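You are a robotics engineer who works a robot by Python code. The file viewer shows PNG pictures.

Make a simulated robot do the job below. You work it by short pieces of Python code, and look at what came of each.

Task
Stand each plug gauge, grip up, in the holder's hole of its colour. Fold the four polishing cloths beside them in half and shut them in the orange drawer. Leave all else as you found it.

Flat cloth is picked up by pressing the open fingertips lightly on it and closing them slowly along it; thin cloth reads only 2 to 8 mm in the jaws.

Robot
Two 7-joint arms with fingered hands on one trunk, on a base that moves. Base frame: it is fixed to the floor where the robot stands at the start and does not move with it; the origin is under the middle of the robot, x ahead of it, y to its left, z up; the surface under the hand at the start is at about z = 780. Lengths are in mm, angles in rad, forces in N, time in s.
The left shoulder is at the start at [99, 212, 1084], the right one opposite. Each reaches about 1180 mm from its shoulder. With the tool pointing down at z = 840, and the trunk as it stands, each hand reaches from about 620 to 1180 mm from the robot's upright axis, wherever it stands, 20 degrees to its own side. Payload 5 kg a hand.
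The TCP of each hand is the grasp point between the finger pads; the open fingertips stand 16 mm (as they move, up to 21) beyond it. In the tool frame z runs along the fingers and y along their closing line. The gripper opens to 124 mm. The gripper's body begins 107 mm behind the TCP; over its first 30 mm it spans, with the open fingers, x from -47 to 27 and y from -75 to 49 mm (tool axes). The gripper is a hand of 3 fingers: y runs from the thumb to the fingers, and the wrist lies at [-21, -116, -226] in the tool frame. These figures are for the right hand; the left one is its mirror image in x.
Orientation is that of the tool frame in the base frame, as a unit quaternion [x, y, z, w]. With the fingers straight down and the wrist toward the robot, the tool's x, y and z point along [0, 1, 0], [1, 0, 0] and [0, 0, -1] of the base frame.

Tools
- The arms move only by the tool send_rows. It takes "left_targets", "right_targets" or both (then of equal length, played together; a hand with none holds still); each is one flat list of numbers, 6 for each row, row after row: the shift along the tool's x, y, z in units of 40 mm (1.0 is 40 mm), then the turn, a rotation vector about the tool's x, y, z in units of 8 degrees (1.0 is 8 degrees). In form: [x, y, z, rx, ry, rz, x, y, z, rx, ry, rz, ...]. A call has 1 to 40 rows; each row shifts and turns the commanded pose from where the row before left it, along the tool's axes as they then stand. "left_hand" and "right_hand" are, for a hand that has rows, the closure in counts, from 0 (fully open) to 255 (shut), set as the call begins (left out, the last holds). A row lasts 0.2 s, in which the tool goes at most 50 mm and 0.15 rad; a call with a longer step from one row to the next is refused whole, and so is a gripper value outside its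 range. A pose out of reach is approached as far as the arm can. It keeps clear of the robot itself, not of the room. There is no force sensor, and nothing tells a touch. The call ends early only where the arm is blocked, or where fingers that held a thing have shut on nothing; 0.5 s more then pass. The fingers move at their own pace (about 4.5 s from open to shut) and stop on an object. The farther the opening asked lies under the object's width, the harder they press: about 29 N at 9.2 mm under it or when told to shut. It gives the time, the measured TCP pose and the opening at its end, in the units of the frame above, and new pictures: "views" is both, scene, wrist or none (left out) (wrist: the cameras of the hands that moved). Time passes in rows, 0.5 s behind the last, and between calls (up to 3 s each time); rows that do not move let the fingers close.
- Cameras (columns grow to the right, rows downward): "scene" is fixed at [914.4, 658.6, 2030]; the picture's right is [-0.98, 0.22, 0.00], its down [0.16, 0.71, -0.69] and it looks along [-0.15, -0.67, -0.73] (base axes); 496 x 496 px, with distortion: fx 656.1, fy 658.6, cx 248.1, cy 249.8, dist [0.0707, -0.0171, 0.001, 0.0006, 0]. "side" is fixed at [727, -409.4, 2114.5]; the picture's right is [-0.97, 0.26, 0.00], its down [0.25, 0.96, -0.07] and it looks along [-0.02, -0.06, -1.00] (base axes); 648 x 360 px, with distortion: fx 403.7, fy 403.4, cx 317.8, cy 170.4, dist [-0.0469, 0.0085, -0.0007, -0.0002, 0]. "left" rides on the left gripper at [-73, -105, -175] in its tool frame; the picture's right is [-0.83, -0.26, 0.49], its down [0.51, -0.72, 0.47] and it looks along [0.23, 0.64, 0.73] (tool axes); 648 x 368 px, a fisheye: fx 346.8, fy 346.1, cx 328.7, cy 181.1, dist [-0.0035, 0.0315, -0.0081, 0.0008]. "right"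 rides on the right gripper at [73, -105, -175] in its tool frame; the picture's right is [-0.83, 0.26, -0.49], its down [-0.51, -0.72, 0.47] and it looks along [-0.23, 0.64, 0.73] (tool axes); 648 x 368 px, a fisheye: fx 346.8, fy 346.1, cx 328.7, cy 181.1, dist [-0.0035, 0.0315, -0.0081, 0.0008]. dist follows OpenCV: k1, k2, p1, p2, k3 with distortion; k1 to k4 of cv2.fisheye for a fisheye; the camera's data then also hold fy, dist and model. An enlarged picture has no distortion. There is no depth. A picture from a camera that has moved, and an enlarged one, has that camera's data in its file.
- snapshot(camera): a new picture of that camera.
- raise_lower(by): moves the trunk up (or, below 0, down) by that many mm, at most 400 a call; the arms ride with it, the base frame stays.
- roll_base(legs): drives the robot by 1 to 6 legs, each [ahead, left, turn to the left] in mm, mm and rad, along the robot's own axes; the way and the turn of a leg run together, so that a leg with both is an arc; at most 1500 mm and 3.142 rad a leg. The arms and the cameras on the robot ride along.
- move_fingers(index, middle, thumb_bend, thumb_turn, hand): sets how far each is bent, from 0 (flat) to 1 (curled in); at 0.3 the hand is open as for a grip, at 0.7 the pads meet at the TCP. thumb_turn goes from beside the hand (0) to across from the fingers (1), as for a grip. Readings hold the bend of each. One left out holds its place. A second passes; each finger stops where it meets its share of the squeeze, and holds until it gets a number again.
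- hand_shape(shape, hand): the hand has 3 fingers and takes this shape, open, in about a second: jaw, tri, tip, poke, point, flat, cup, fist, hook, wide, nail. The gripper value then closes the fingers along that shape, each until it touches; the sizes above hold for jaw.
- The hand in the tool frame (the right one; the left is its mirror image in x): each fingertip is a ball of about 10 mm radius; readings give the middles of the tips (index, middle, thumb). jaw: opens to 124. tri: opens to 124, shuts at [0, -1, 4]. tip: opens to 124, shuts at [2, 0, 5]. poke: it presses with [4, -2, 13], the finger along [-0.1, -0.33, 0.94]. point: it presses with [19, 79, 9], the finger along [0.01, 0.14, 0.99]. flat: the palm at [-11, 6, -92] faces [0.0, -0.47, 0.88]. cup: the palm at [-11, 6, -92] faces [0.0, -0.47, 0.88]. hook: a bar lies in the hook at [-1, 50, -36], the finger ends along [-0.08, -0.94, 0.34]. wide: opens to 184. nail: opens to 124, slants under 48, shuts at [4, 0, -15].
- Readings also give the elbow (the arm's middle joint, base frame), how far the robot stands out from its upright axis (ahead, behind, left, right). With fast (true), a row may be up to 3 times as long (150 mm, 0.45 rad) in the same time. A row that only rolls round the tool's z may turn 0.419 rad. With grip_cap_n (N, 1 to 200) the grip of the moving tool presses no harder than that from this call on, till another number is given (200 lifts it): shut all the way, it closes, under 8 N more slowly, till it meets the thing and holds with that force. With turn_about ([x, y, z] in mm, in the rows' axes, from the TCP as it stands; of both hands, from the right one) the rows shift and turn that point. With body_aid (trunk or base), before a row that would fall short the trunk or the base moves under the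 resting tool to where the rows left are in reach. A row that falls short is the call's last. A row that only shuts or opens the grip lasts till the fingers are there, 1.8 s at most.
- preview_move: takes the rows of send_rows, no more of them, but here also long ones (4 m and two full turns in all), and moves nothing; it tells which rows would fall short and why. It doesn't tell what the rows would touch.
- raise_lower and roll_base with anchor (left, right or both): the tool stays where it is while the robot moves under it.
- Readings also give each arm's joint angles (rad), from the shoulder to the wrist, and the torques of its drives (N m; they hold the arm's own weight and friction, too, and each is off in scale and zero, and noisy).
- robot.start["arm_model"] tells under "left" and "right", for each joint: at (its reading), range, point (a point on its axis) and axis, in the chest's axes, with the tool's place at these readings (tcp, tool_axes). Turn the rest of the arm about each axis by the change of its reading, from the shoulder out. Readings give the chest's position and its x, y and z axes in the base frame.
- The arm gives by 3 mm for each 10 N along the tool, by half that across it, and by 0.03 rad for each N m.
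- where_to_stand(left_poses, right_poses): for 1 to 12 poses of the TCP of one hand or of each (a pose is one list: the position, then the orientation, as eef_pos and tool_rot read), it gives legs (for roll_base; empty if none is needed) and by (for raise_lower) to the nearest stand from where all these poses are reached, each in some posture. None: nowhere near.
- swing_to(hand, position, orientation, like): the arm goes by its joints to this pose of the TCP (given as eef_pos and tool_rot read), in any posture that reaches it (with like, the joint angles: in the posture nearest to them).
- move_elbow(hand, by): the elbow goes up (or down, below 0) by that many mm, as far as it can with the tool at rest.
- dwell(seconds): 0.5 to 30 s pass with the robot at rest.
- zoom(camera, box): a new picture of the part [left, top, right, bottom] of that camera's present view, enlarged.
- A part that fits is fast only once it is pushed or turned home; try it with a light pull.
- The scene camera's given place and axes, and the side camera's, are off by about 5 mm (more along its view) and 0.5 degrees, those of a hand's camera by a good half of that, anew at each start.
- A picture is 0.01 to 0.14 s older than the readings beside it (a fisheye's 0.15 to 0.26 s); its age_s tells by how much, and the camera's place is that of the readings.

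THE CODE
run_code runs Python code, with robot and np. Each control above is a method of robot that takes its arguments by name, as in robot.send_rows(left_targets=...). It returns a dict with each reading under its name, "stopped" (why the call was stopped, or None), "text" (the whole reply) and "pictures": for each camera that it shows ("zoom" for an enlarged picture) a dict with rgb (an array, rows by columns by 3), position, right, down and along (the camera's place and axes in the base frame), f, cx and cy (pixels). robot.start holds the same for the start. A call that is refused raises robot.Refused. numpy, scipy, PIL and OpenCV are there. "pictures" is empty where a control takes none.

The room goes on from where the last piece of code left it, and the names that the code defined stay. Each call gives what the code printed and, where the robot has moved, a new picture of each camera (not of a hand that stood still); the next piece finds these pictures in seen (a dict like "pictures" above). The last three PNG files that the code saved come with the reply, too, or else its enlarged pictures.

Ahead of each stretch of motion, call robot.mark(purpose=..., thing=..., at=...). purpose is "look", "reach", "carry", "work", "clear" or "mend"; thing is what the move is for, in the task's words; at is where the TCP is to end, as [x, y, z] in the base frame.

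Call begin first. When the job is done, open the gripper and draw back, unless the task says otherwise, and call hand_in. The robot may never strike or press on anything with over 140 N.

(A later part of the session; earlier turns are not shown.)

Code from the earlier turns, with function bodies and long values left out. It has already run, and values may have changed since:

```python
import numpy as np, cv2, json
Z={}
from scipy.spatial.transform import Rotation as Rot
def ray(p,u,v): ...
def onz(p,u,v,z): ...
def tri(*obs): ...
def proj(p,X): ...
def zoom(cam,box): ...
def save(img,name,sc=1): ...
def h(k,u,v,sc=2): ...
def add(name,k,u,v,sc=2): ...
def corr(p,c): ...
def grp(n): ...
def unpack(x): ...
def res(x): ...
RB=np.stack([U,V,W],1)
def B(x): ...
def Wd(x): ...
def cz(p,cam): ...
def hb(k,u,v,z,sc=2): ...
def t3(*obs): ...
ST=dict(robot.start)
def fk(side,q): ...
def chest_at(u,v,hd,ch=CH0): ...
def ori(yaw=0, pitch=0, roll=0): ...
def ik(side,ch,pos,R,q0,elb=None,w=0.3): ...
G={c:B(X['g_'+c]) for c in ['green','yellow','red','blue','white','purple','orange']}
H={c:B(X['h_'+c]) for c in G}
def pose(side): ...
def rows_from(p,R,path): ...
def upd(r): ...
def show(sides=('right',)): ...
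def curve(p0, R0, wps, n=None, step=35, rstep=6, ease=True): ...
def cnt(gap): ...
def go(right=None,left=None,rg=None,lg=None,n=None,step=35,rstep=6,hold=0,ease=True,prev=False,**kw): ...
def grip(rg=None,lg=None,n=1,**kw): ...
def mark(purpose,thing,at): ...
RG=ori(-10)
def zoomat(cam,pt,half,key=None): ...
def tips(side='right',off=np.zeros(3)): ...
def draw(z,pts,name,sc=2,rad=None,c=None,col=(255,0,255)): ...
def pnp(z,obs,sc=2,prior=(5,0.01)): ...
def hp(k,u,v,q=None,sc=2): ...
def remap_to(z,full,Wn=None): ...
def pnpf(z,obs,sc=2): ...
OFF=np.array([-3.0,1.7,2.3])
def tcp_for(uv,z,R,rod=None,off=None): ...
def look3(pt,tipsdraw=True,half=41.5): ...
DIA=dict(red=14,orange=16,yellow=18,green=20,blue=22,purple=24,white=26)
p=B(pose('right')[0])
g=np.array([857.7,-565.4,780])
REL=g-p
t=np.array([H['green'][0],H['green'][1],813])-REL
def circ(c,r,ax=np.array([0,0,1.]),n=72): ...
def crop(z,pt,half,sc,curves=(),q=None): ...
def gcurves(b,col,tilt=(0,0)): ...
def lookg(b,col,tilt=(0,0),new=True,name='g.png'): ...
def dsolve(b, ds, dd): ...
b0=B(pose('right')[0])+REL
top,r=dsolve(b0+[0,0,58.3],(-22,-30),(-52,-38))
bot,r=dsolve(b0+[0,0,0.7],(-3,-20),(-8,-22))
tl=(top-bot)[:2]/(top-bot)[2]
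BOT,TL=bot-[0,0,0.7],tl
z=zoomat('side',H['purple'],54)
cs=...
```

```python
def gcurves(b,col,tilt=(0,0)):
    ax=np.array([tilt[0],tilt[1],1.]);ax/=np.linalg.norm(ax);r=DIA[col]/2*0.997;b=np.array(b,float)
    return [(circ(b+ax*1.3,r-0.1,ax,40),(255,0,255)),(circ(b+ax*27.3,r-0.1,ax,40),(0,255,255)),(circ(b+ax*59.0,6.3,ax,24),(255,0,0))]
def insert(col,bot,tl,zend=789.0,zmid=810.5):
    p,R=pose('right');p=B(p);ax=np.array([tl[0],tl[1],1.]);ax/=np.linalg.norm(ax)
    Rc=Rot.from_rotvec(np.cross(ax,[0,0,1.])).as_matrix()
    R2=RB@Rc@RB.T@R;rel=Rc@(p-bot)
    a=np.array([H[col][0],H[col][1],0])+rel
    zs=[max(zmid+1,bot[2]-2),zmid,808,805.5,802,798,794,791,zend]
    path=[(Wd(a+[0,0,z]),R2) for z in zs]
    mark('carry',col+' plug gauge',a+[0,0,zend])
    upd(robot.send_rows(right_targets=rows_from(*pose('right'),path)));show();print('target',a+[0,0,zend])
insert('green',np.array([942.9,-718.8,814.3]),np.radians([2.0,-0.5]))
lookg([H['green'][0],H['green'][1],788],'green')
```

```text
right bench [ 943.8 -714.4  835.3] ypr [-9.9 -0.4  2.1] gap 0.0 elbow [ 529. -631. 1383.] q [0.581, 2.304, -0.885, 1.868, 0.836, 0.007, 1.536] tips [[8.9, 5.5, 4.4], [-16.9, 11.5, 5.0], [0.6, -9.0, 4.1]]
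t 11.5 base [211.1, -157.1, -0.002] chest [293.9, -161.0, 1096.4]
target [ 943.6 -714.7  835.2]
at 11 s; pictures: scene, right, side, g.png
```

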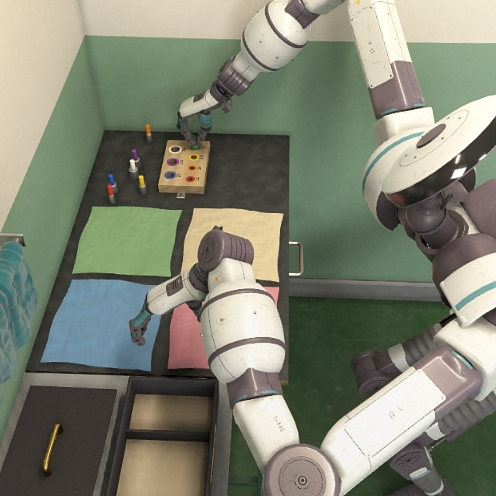

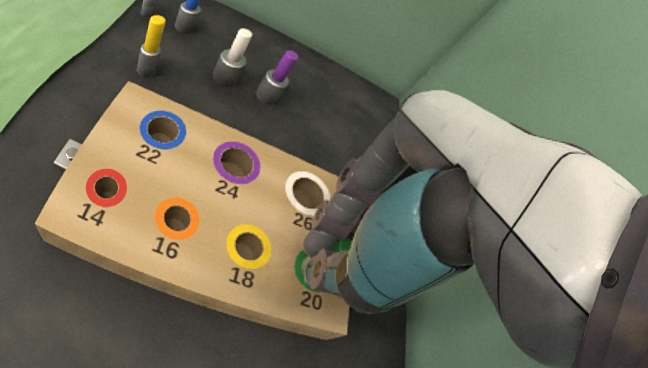

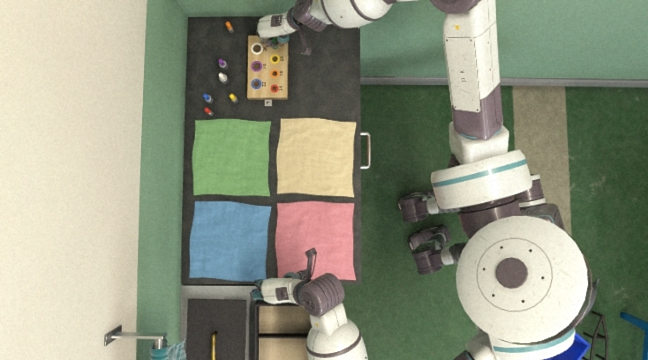

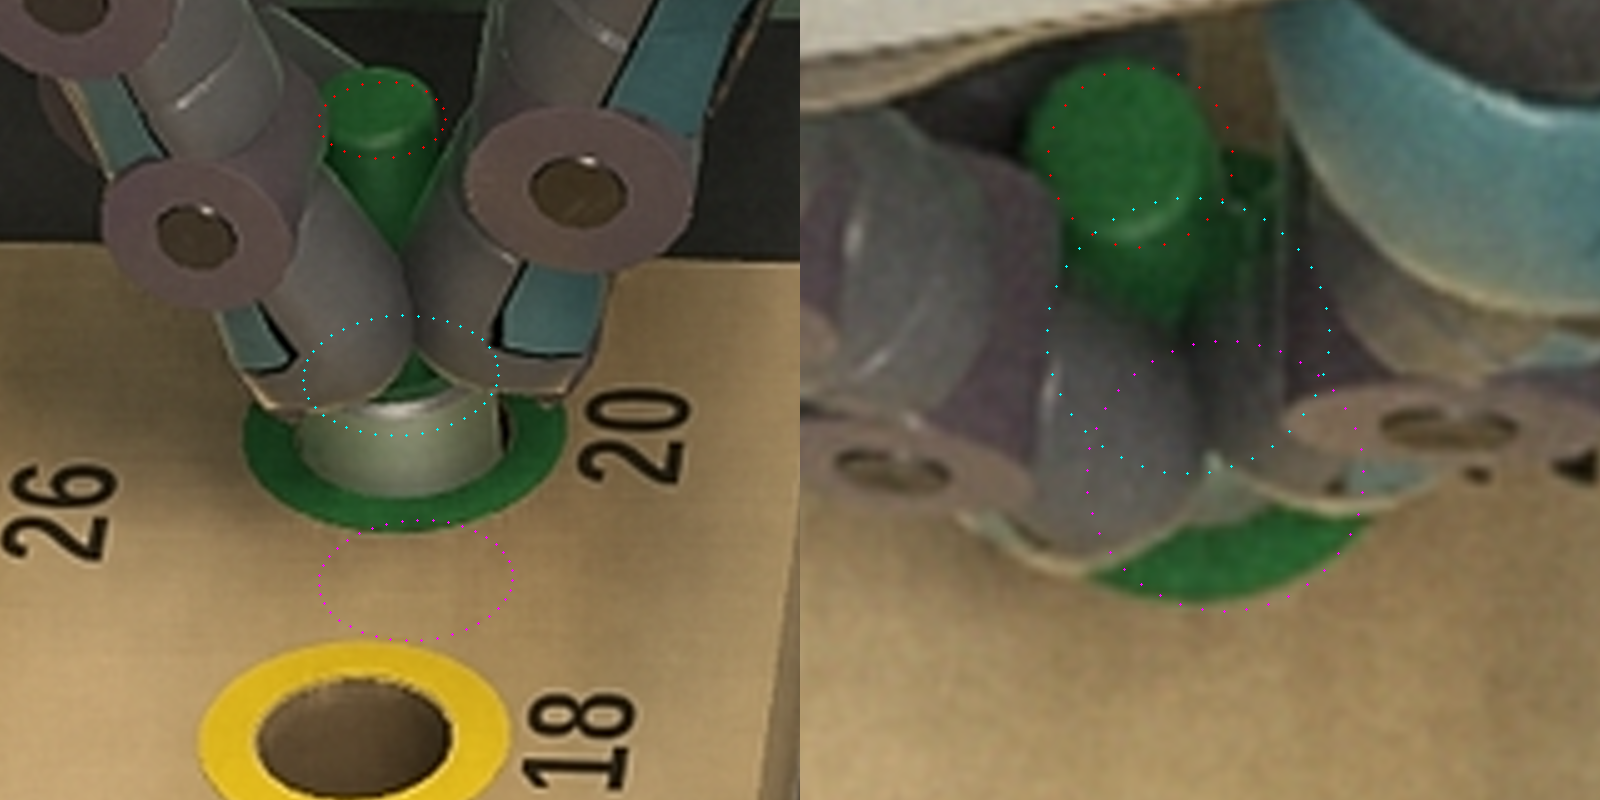

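```python
ROD=np.array([-4.5,2.5,0])
def release_and_reach(prev,col,R=None,zt=878,gap=32):
    R=RG if R is None else R
    p,R0=pose('right');p=B(p)
    mark('clear',prev+' plug gauge',[p[0],p[1],zt])
    grip(rg=cnt(gap),n=1)
    t=tcp_for(G[col],828,R);d=t-p;d[2]=0;d/=np.linalg.norm(d)
    mark('reach',col+' plug gauge',t)
    a=np.array([p[0],p[1],0]);b=np.array([t[0],t[1],0])
    go(right=[(a+[0,0,zt-16],R0),(a+d*22+[0,0,zt+4],None),(b-d*22+[0,0,zt],R),(b+[0,0,zt-22],R),(t,R)],step=26);show();print('target',t)
def lookt(col):
    pt=np.array([G[col][0],G[col][1],823.])
    zoomat('scene',pt,41.5,'t1');zoomat('side',pt,54,'t2')
    out=[]
    for k,hf,sc in (('t1',80,5),('t2',66,6)):
        q=cz(Z[k],Z[k]['cam']);cs=[]
        for x in tips(off=Wd(OFF)):
            cs.append((circ(B(x),10,B(x-q['position']),40),(255,0,255)))
        im=crop(Z[k],pt,hf,sc,cs);out.append(cv2.resize(im,(800,800)) if im.shape[0]!=800 else im)
    save(np.hstack(out),'g.png')
    p,R=pose('right');print('rod in tool',R.T@(Wd(pt)-p-Wd(OFF)))
release_and_reach('green','white');lookt('white')
```

```text
right bench [1115.8 -601.8  825.5] ypr [-10.1  -0.2   0.1] gap 32.1 elbow [ 705. -509. 1371.] q [0.024, 2.496, -0.471, 1.634, 0.698, 0.068, 2.075] tips [[9.5, 25.5, 3.8], [-16.1, 26.3, 4.7], [-0.1, -27.4, 3.0]]
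t 16.2 base [211.2, -157.1, -0.002] chest [294.3, -161.3, 1095.9]
target [1115.  -601.3  825.7]
rod in tool [-4.1  1.6  4.8]
at 16 s; pictures: scene, right, side, g.png
```

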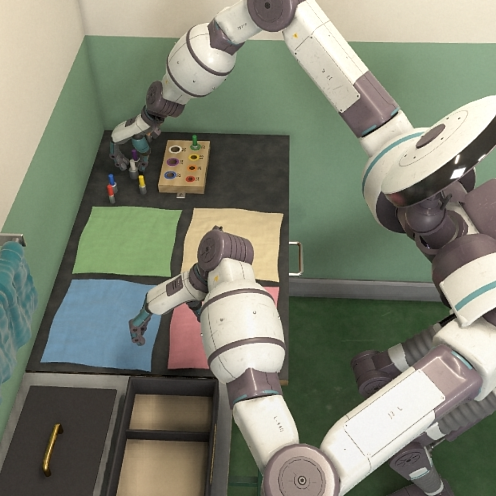

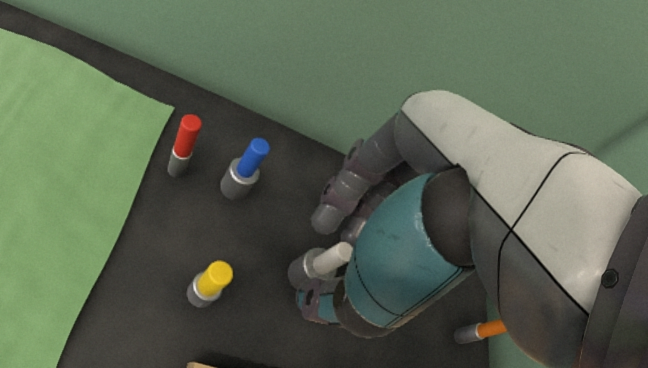

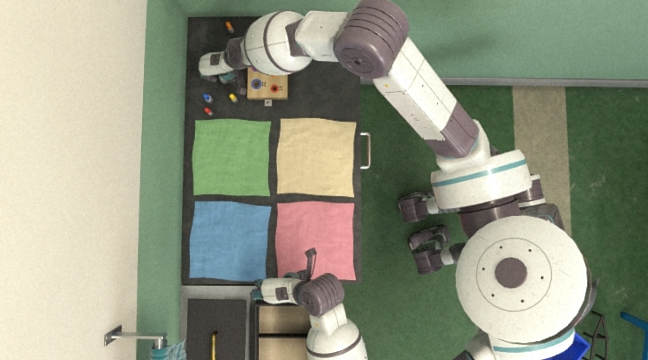

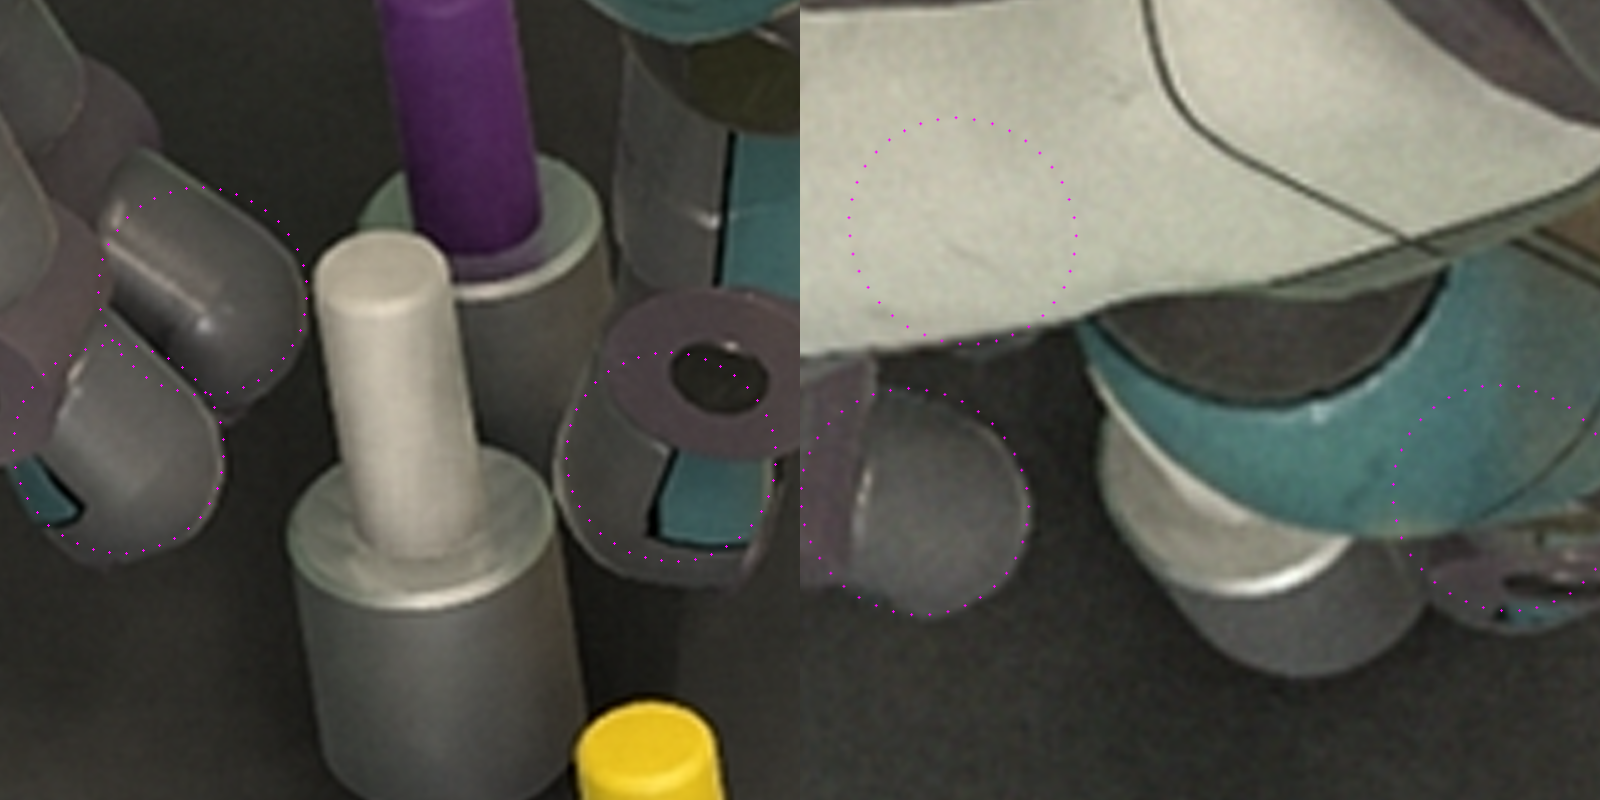

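```python
def pick_carry(col,via=None,R2=None,lift=50,adj=(0,0,0)):
    global REL
    p,R=pose('right');p=B(p)
    if np.any(adj): go(right=[(p+adj,R)],n=1,hold=3,rg=255,grip_cap_n=10)
    else: grip(rg=255,n=4,grip_cap_n=10)
    print('tips',ST['right_fingertips'])
    p,R=pose('right');p=B(p)
    REL=B(R@np.array([-5.5,2.5,0]))+OFF*[1,1,0]+[0,0,780-p[2]]
    R2=R if R2 is None else R2
    REL=B(R2@R.T@Wd(REL-OFF))+OFF
    t=np.array([H[col][0],H[col][1],813])-REL
    mark('carry',col+' plug gauge',t-[0,0,24])
    d=t-p;d[2]=0;d/=np.linalg.norm(d)
    d1=d if via is None else np.array(via,float)
    go(right=[(p+[0,0,lift*0.5],R),(p+d1*16+[0,0,lift],R),(t-d*16+[0,0,15],R2),(t,R2)],step=22);show()
    b=B(pose('right')[0])+REL;print('foot guess',b,'hole',H[col])
    lookg(b,col);return b
b0=pick_carry('white',via=[-1,0,0])
```

```text
tips [[9.2, 7.6, 5.4], [-16.2, 8.5, 5.9], [0.3, -12.2, 3.7]]
right bench [1004.4 -698.6  858.4] ypr [-10.    0.1  -0.2] gap 1.7 elbow [ 598. -581. 1398.] q [0.356, 2.393, -0.742, 1.747, 0.442, 0.124, 2.1] tips [[8.6, 6.9, 4.1], [-16.2, 8.0, 4.4], [0.6, -12.2, 2.7]]
t 21.3 base [211.2, -157.2, -0.002] chest [294.1, -161.2, 1096.0]
foot guess [1003.  -702.8  812.6] hole [1002.8 -703.   808. ]
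at 21 s; pictures: scene, right, side, g.png
```

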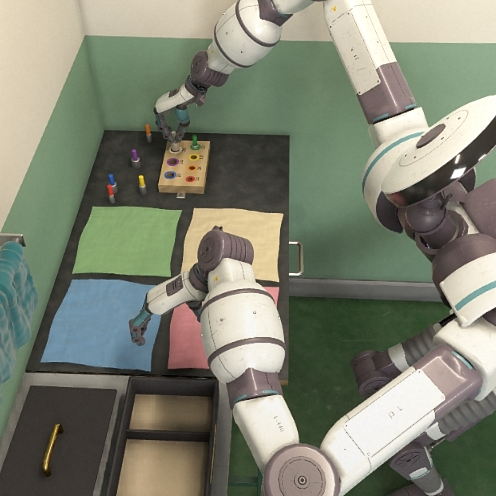

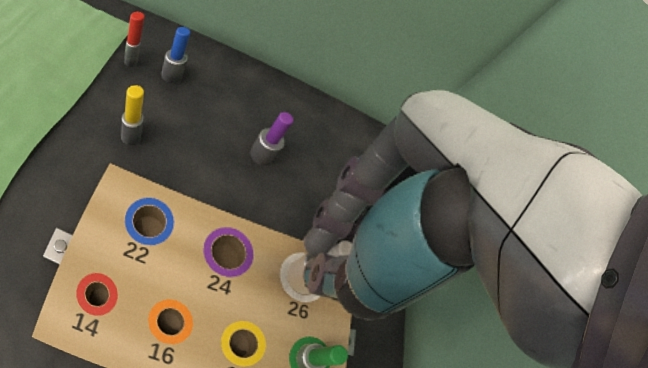

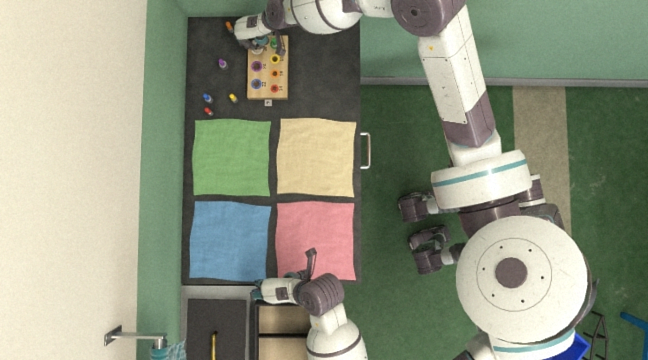

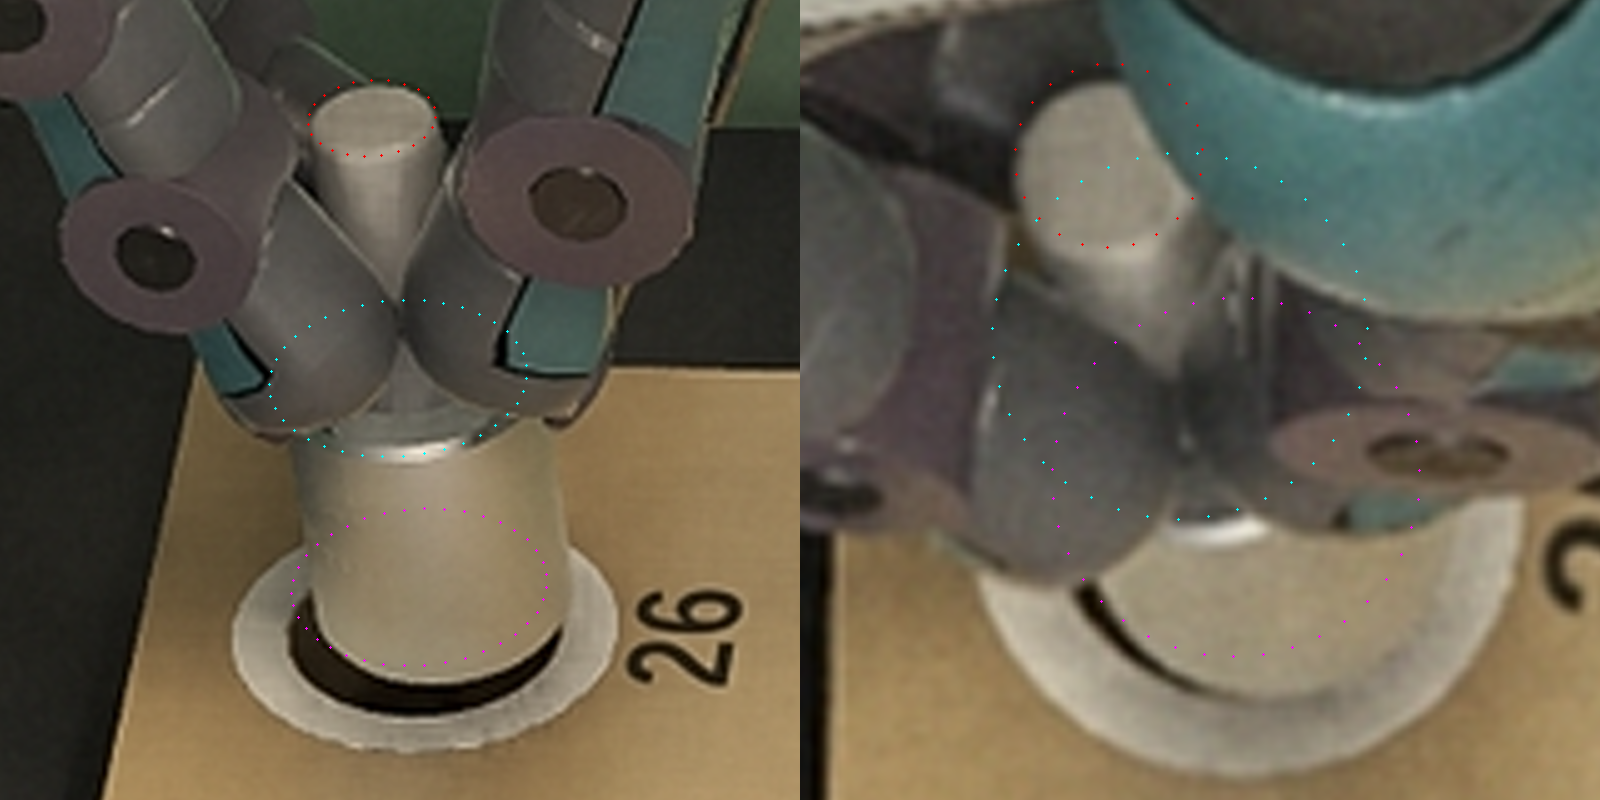

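```python
def fit(col,b0,ts,td,bs,bd):
    global BOT,TL
    top,r1=dsolve(b0+[0,0,59],ts,td);bot,r2=dsolve(b0+[0,0,1.3],bs,bd)
    TL=(top-bot)[:2]/(top-bot)[2];BOT=bot-[0,0,1.3]
    print('top',top,'foot',BOT,'res',np.round([r1[0],r2[0]],2),'tilt',np.degrees(TL),'len',np.linalg.norm(top-bot)+1.3,'off hole',BOT-H[col])
    lookg(BOT,col,TL,new=False)
fit('white',b0,(0,4),(-4,17),(21,18),(32,37))
```

```text
top [1002.9 -701.5  872.1] foot [1000.6 -700.3  812.3] res [0.1 0. ] tilt [ 2.3 -1.2] len 59.81153327331407 off hole [-2.2  2.7  4.3]
at 21 s; pictures: g.png
```

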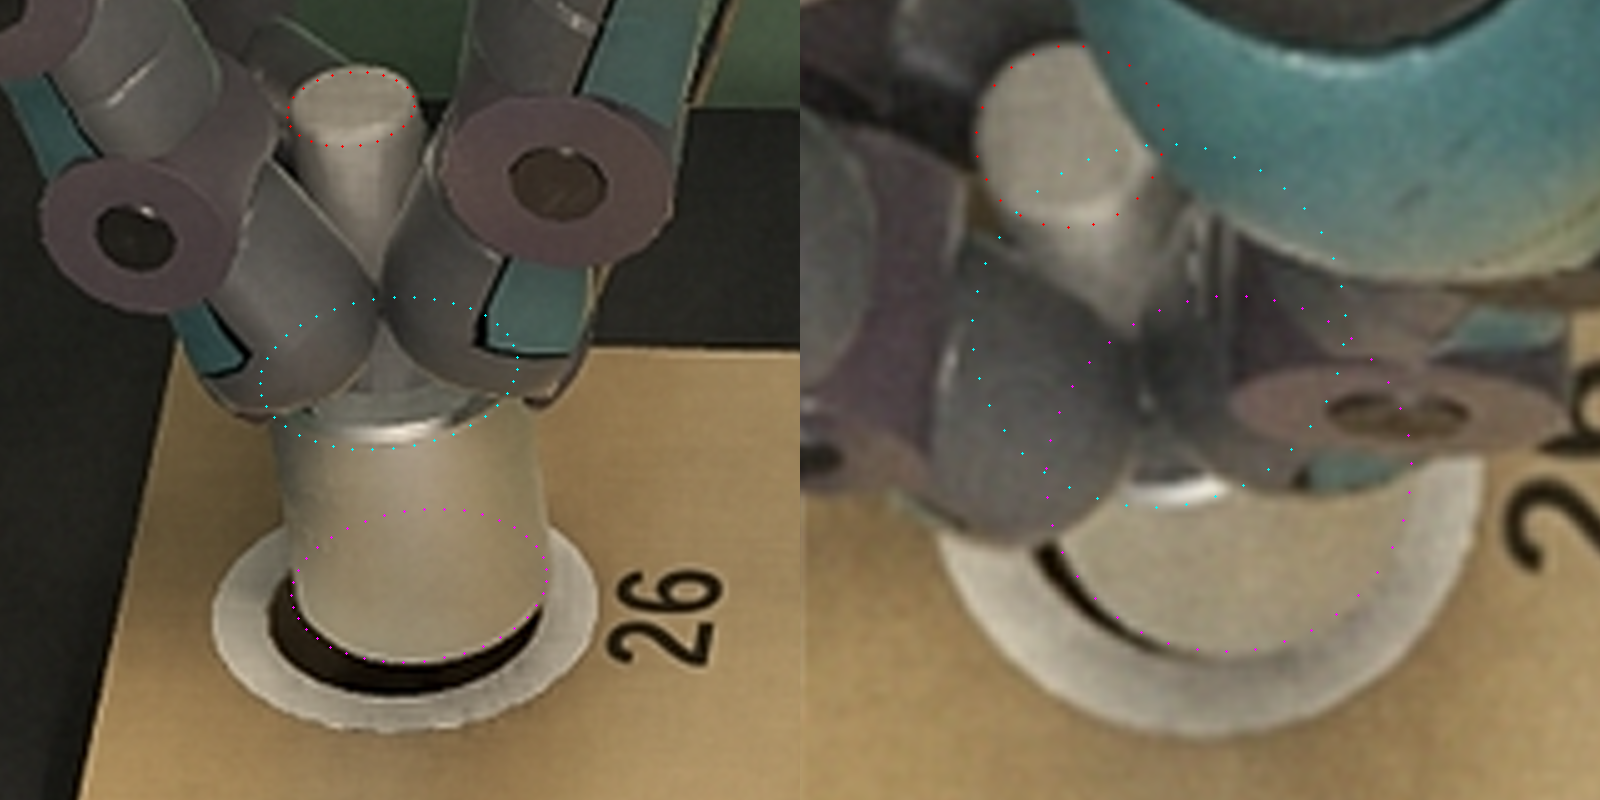

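```python
insert('white',BOT+[-0.1,0,0],TL)
lookg([H['white'][0],H['white'][1],789],'white')
```

```text
right bench [1004.9 -700.6  835.1] ypr [-10.   -0.7   2.6] gap 0.1 elbow [ 584. -612. 1376.] q [0.403, 2.313, -0.73, 1.772, 0.417, 0.017, 2.047] tips [[9.5, 7.1, 4.2], [-16.1, 7.8, 5.6], [0.6, -12.2, 2.7]]
t 23.4 base [211.2, -157.1, -0.002] chest [294.0, -161.2, 1096.1]
target [1004.9 -700.4  835.2]
at 23 s; pictures: scene, right, side, g.png
```

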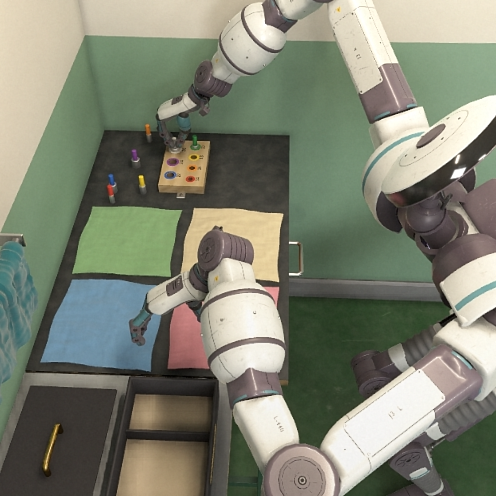

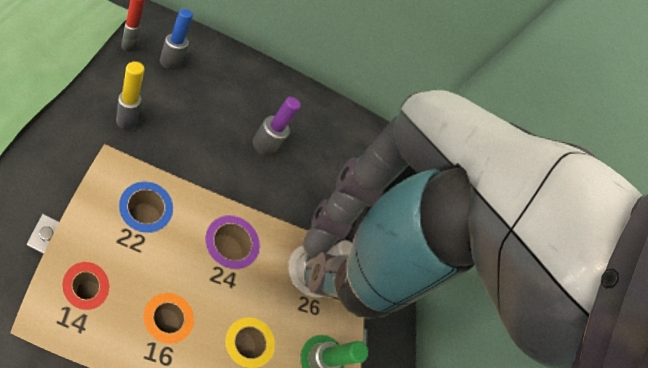

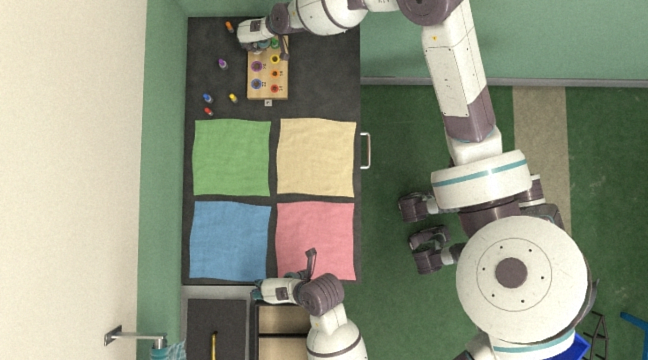

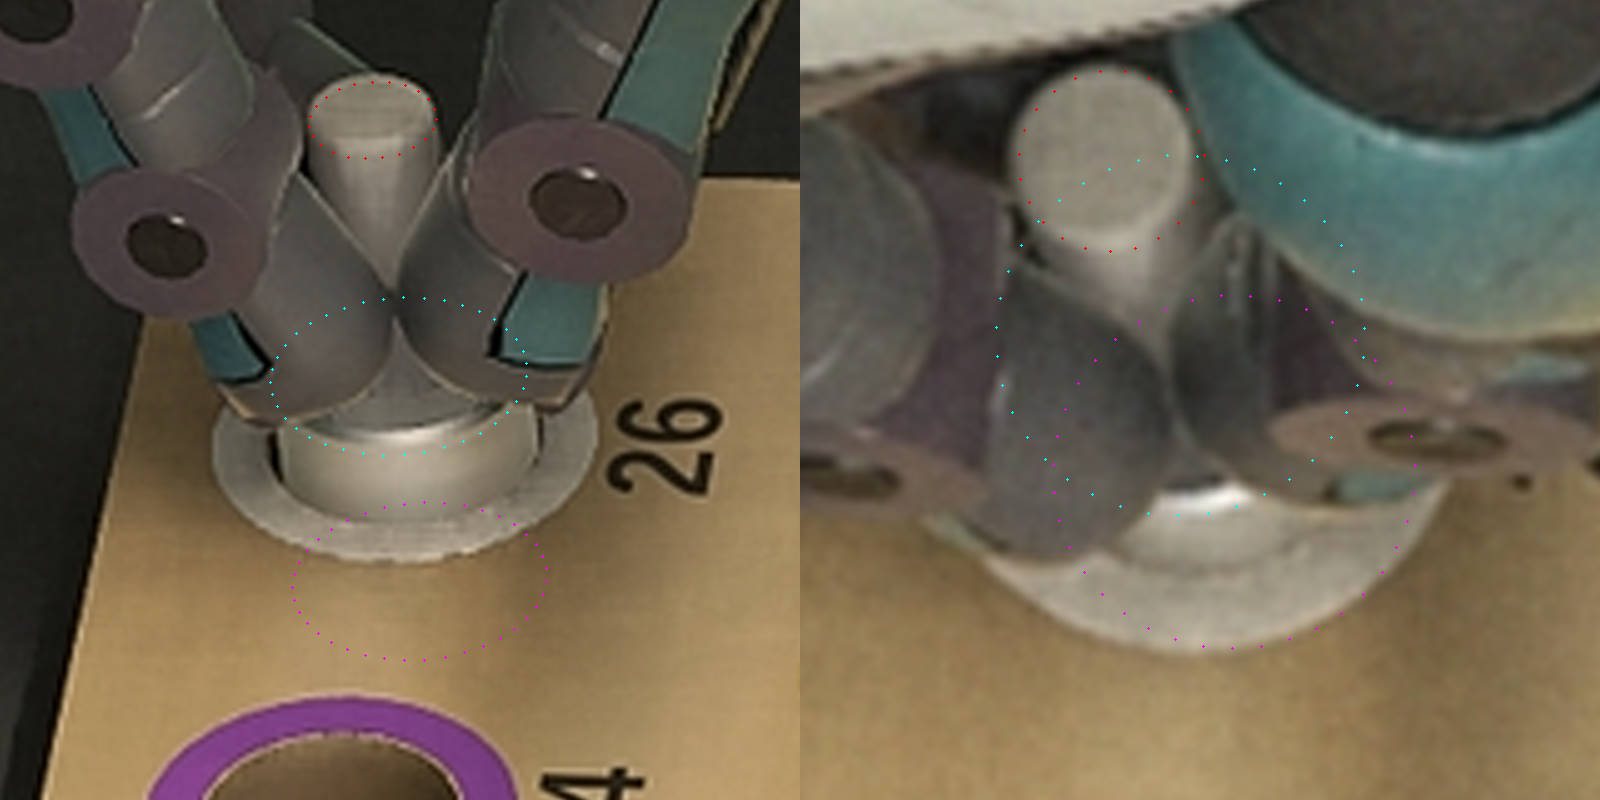

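```python
ROD=np.array([-4.2,1.8,0])
release_and_reach('white','purple')
b0=pick_carry('purple',R2=ori(-10,1.5))
```

```text
right bench [1117.2 -648.4  825.1] ypr [-10.1   0.   -0. ] gap 33.5 elbow [ 701. -531. 1356.] q [0.021, 2.442, -0.503, 1.55, 0.56, 0.138, 2.168] tips [[7.9, 26.1, 4.5], [-14.6, 26.2, 5.8], [-0.2, -26.7, 3.2]]
t 27.4 base [211.2, -157.1, -0.002] chest [294.2, -161.1, 1096.1]
target [1117.3 -648.1  825.7]
tips [[9.2, 7.4, 4.3], [-15.6, 9.3, 4.9], [0.5, -11.3, 3.3]]
right bench [1003.9 -638.1  858.5] ypr [-10.1   0.1   1.1] gap 1.0 elbow [ 593. -571. 1411.] q [0.377, 2.423, -0.679, 1.874, 0.52, -0.007, 2.053] tips [[9.2, 7.4, 4.3], [-15.6, 9.3, 4.9], [0.5, -11.3, 3.3]]
t 32.4 base [211.1, -157.2, -0.002] chest [293.9, -161.1, 1096.1]
foot guess [1003.5 -642.5  813.1] hole [1002.9 -643.1  808. ]
at 32 s; pictures: scene, right, side, g.png
```

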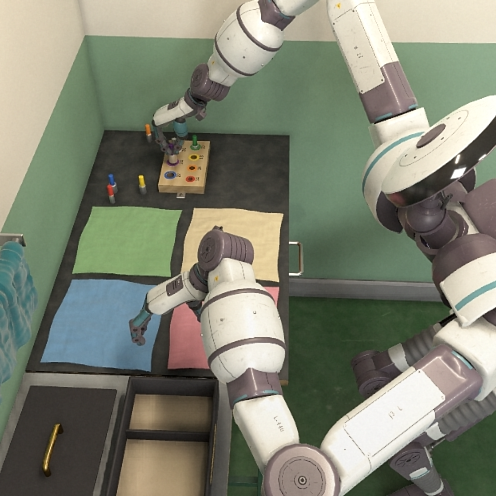

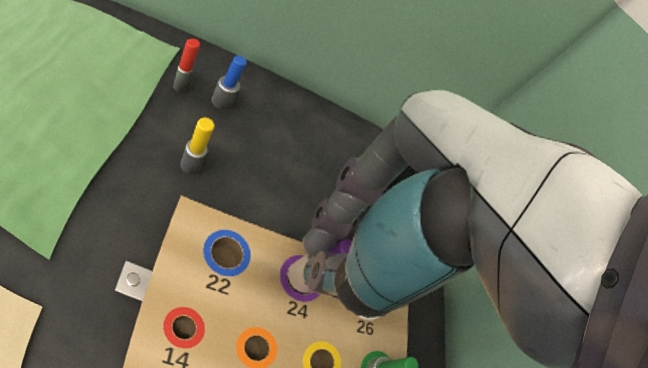

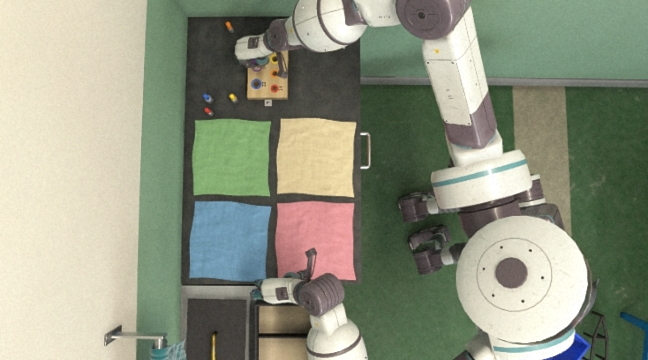

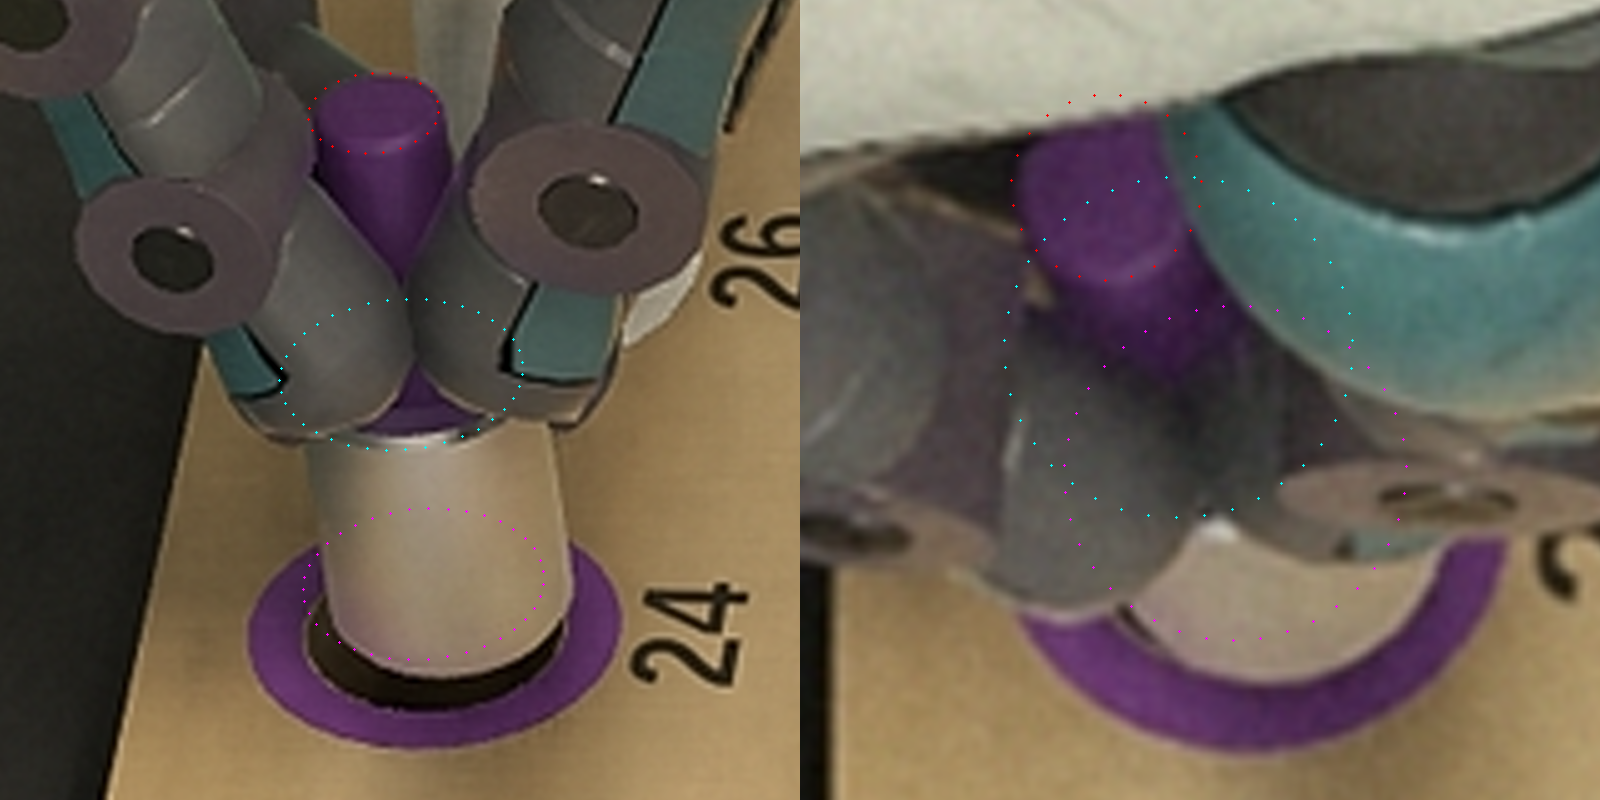

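```python
fit('purple',b0,(4,0),(3,10),(27,16),(42,42))
```

```text
top [1003.  -641.6  872.7] foot [1000.4 -639.4  813.6] res [0.1 0. ] tilt [ 2.6 -2.2] len 59.18764425646755 off hole [-2.5  3.7  5.6]
at 32 s; pictures: g.png
```

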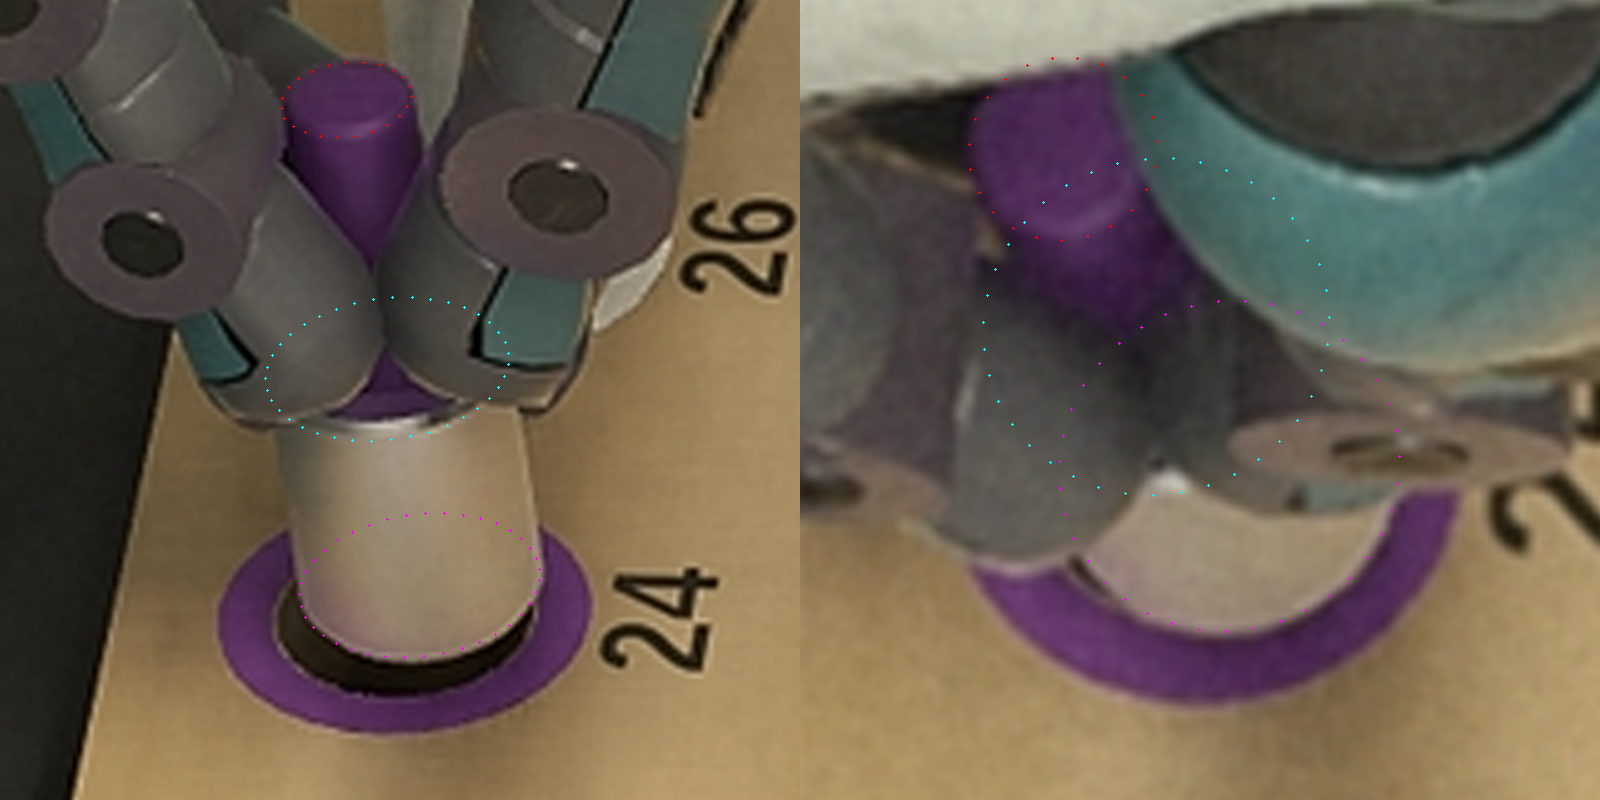

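```python
insert('purple',BOT+[0,0.1,-0.2],TL)
lookg([H['purple'][0],H['purple'][1],789],'purple')
```

```text
right bench [1004.4 -641.   833.8] ypr [-10.2  -1.8   4.3] gap 1.2 elbow [ 580. -607. 1383.] q [0.424, 2.327, -0.661, 1.906, 0.471, -0.148, 2.004] tips [[9.2, 7.4, 4.3], [-15.6, 9.3, 4.9], [0.5, -11.3, 3.3]]
t 34.6 base [211.1, -157.1, -0.002] chest [294.0, -161.1, 1096.1]
target [1004.3 -640.2  834.1]
at 35 s; pictures: scene, right, side, g.png
```

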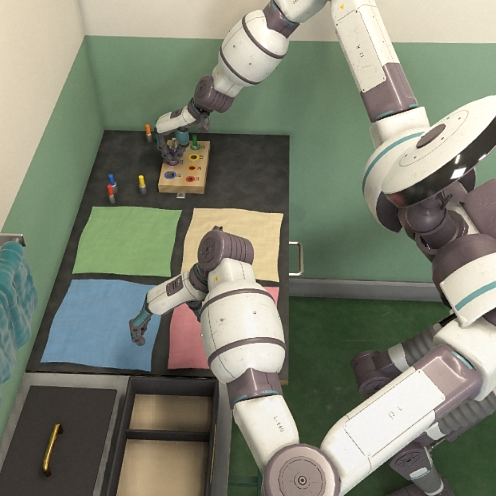

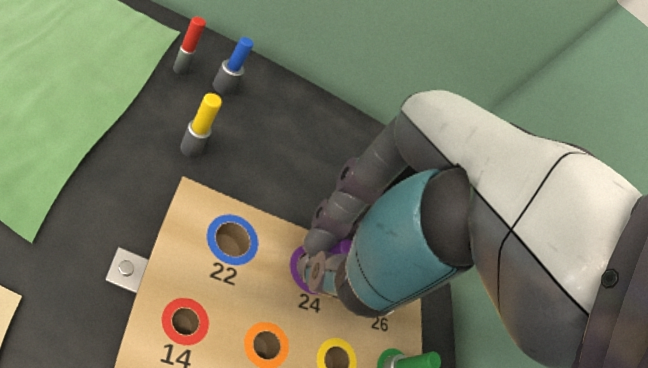

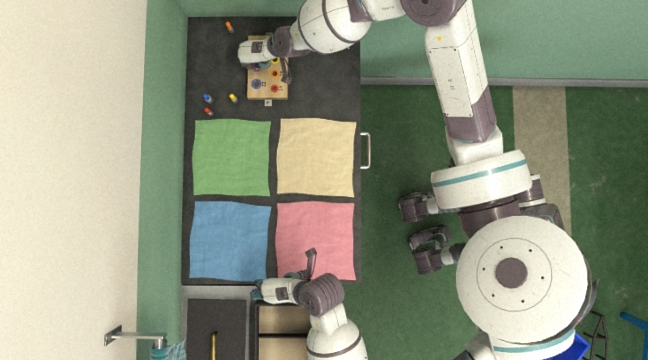

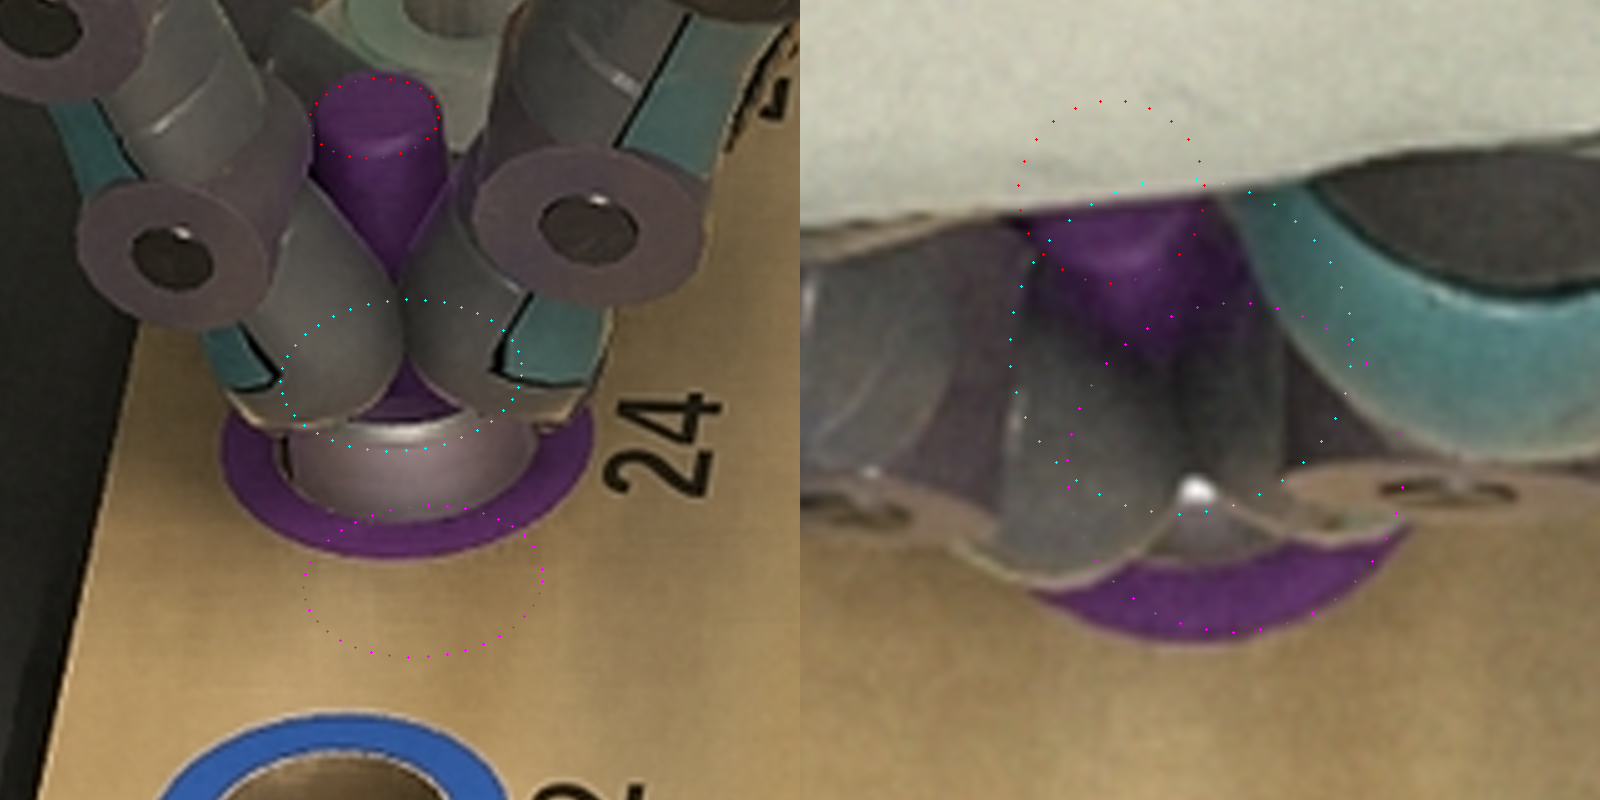

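```python
for c_ in ['blue','red']:
    go(right=[(tcp_for(G[c_],878,RG),RG),(tcp_for(G[c_],828,RG),RG)],prev=True)
r=go(right=[(tcp_for(G['blue'],878,RG),RG),(tcp_for(G['blue'],828,RG),RG)],prev=True)
if 'every row is in reach' in r:
    release_and_reach('purple','blue');lookt('blue')
```

```text
9 every row is in reach
right fingertips at the last pose, as now bent (base frame): [[996.0, -811.0, 822.0], [988.0, -835.0, 821.0], [976.0, -811.0, 823.0]]
10 every row is in reach
right fingertips at the last pose, as now bent (base frame): [[1003.0, -766.0, 822.0], [995.0, -790.0, 821.0], [983.0, -766.0, 823.0]]
9 every row is in reach
right fingertips at the last pose, as now bent (base frame): [[996.0, -811.0, 822.0], [988.0, -835.0, 821.0], [976.0, -811.0, 823.0]]
right bench [1163.9 -532.5  824.5] ypr [-9.8  0.2 -0.1] gap 31.9 elbow [ 739. -470. 1362.] q [-0.077, 2.562, -0.346, 1.578, -0.141, 0.068, 3.012] tips [[9.1, 25.9, 5.5], [-16.2, 26.6, 5.2], [0.9, -26.4, 3.7]]
t 39.7 base [211.2, -157.1, -0.002] chest [294.3, -160.3, 1097.0]
target [1164.1 -533.6  825.7]
rod in tool [-5.2  2.1  3.8]
at 40 s; pictures: scene, right, side, g.png
```

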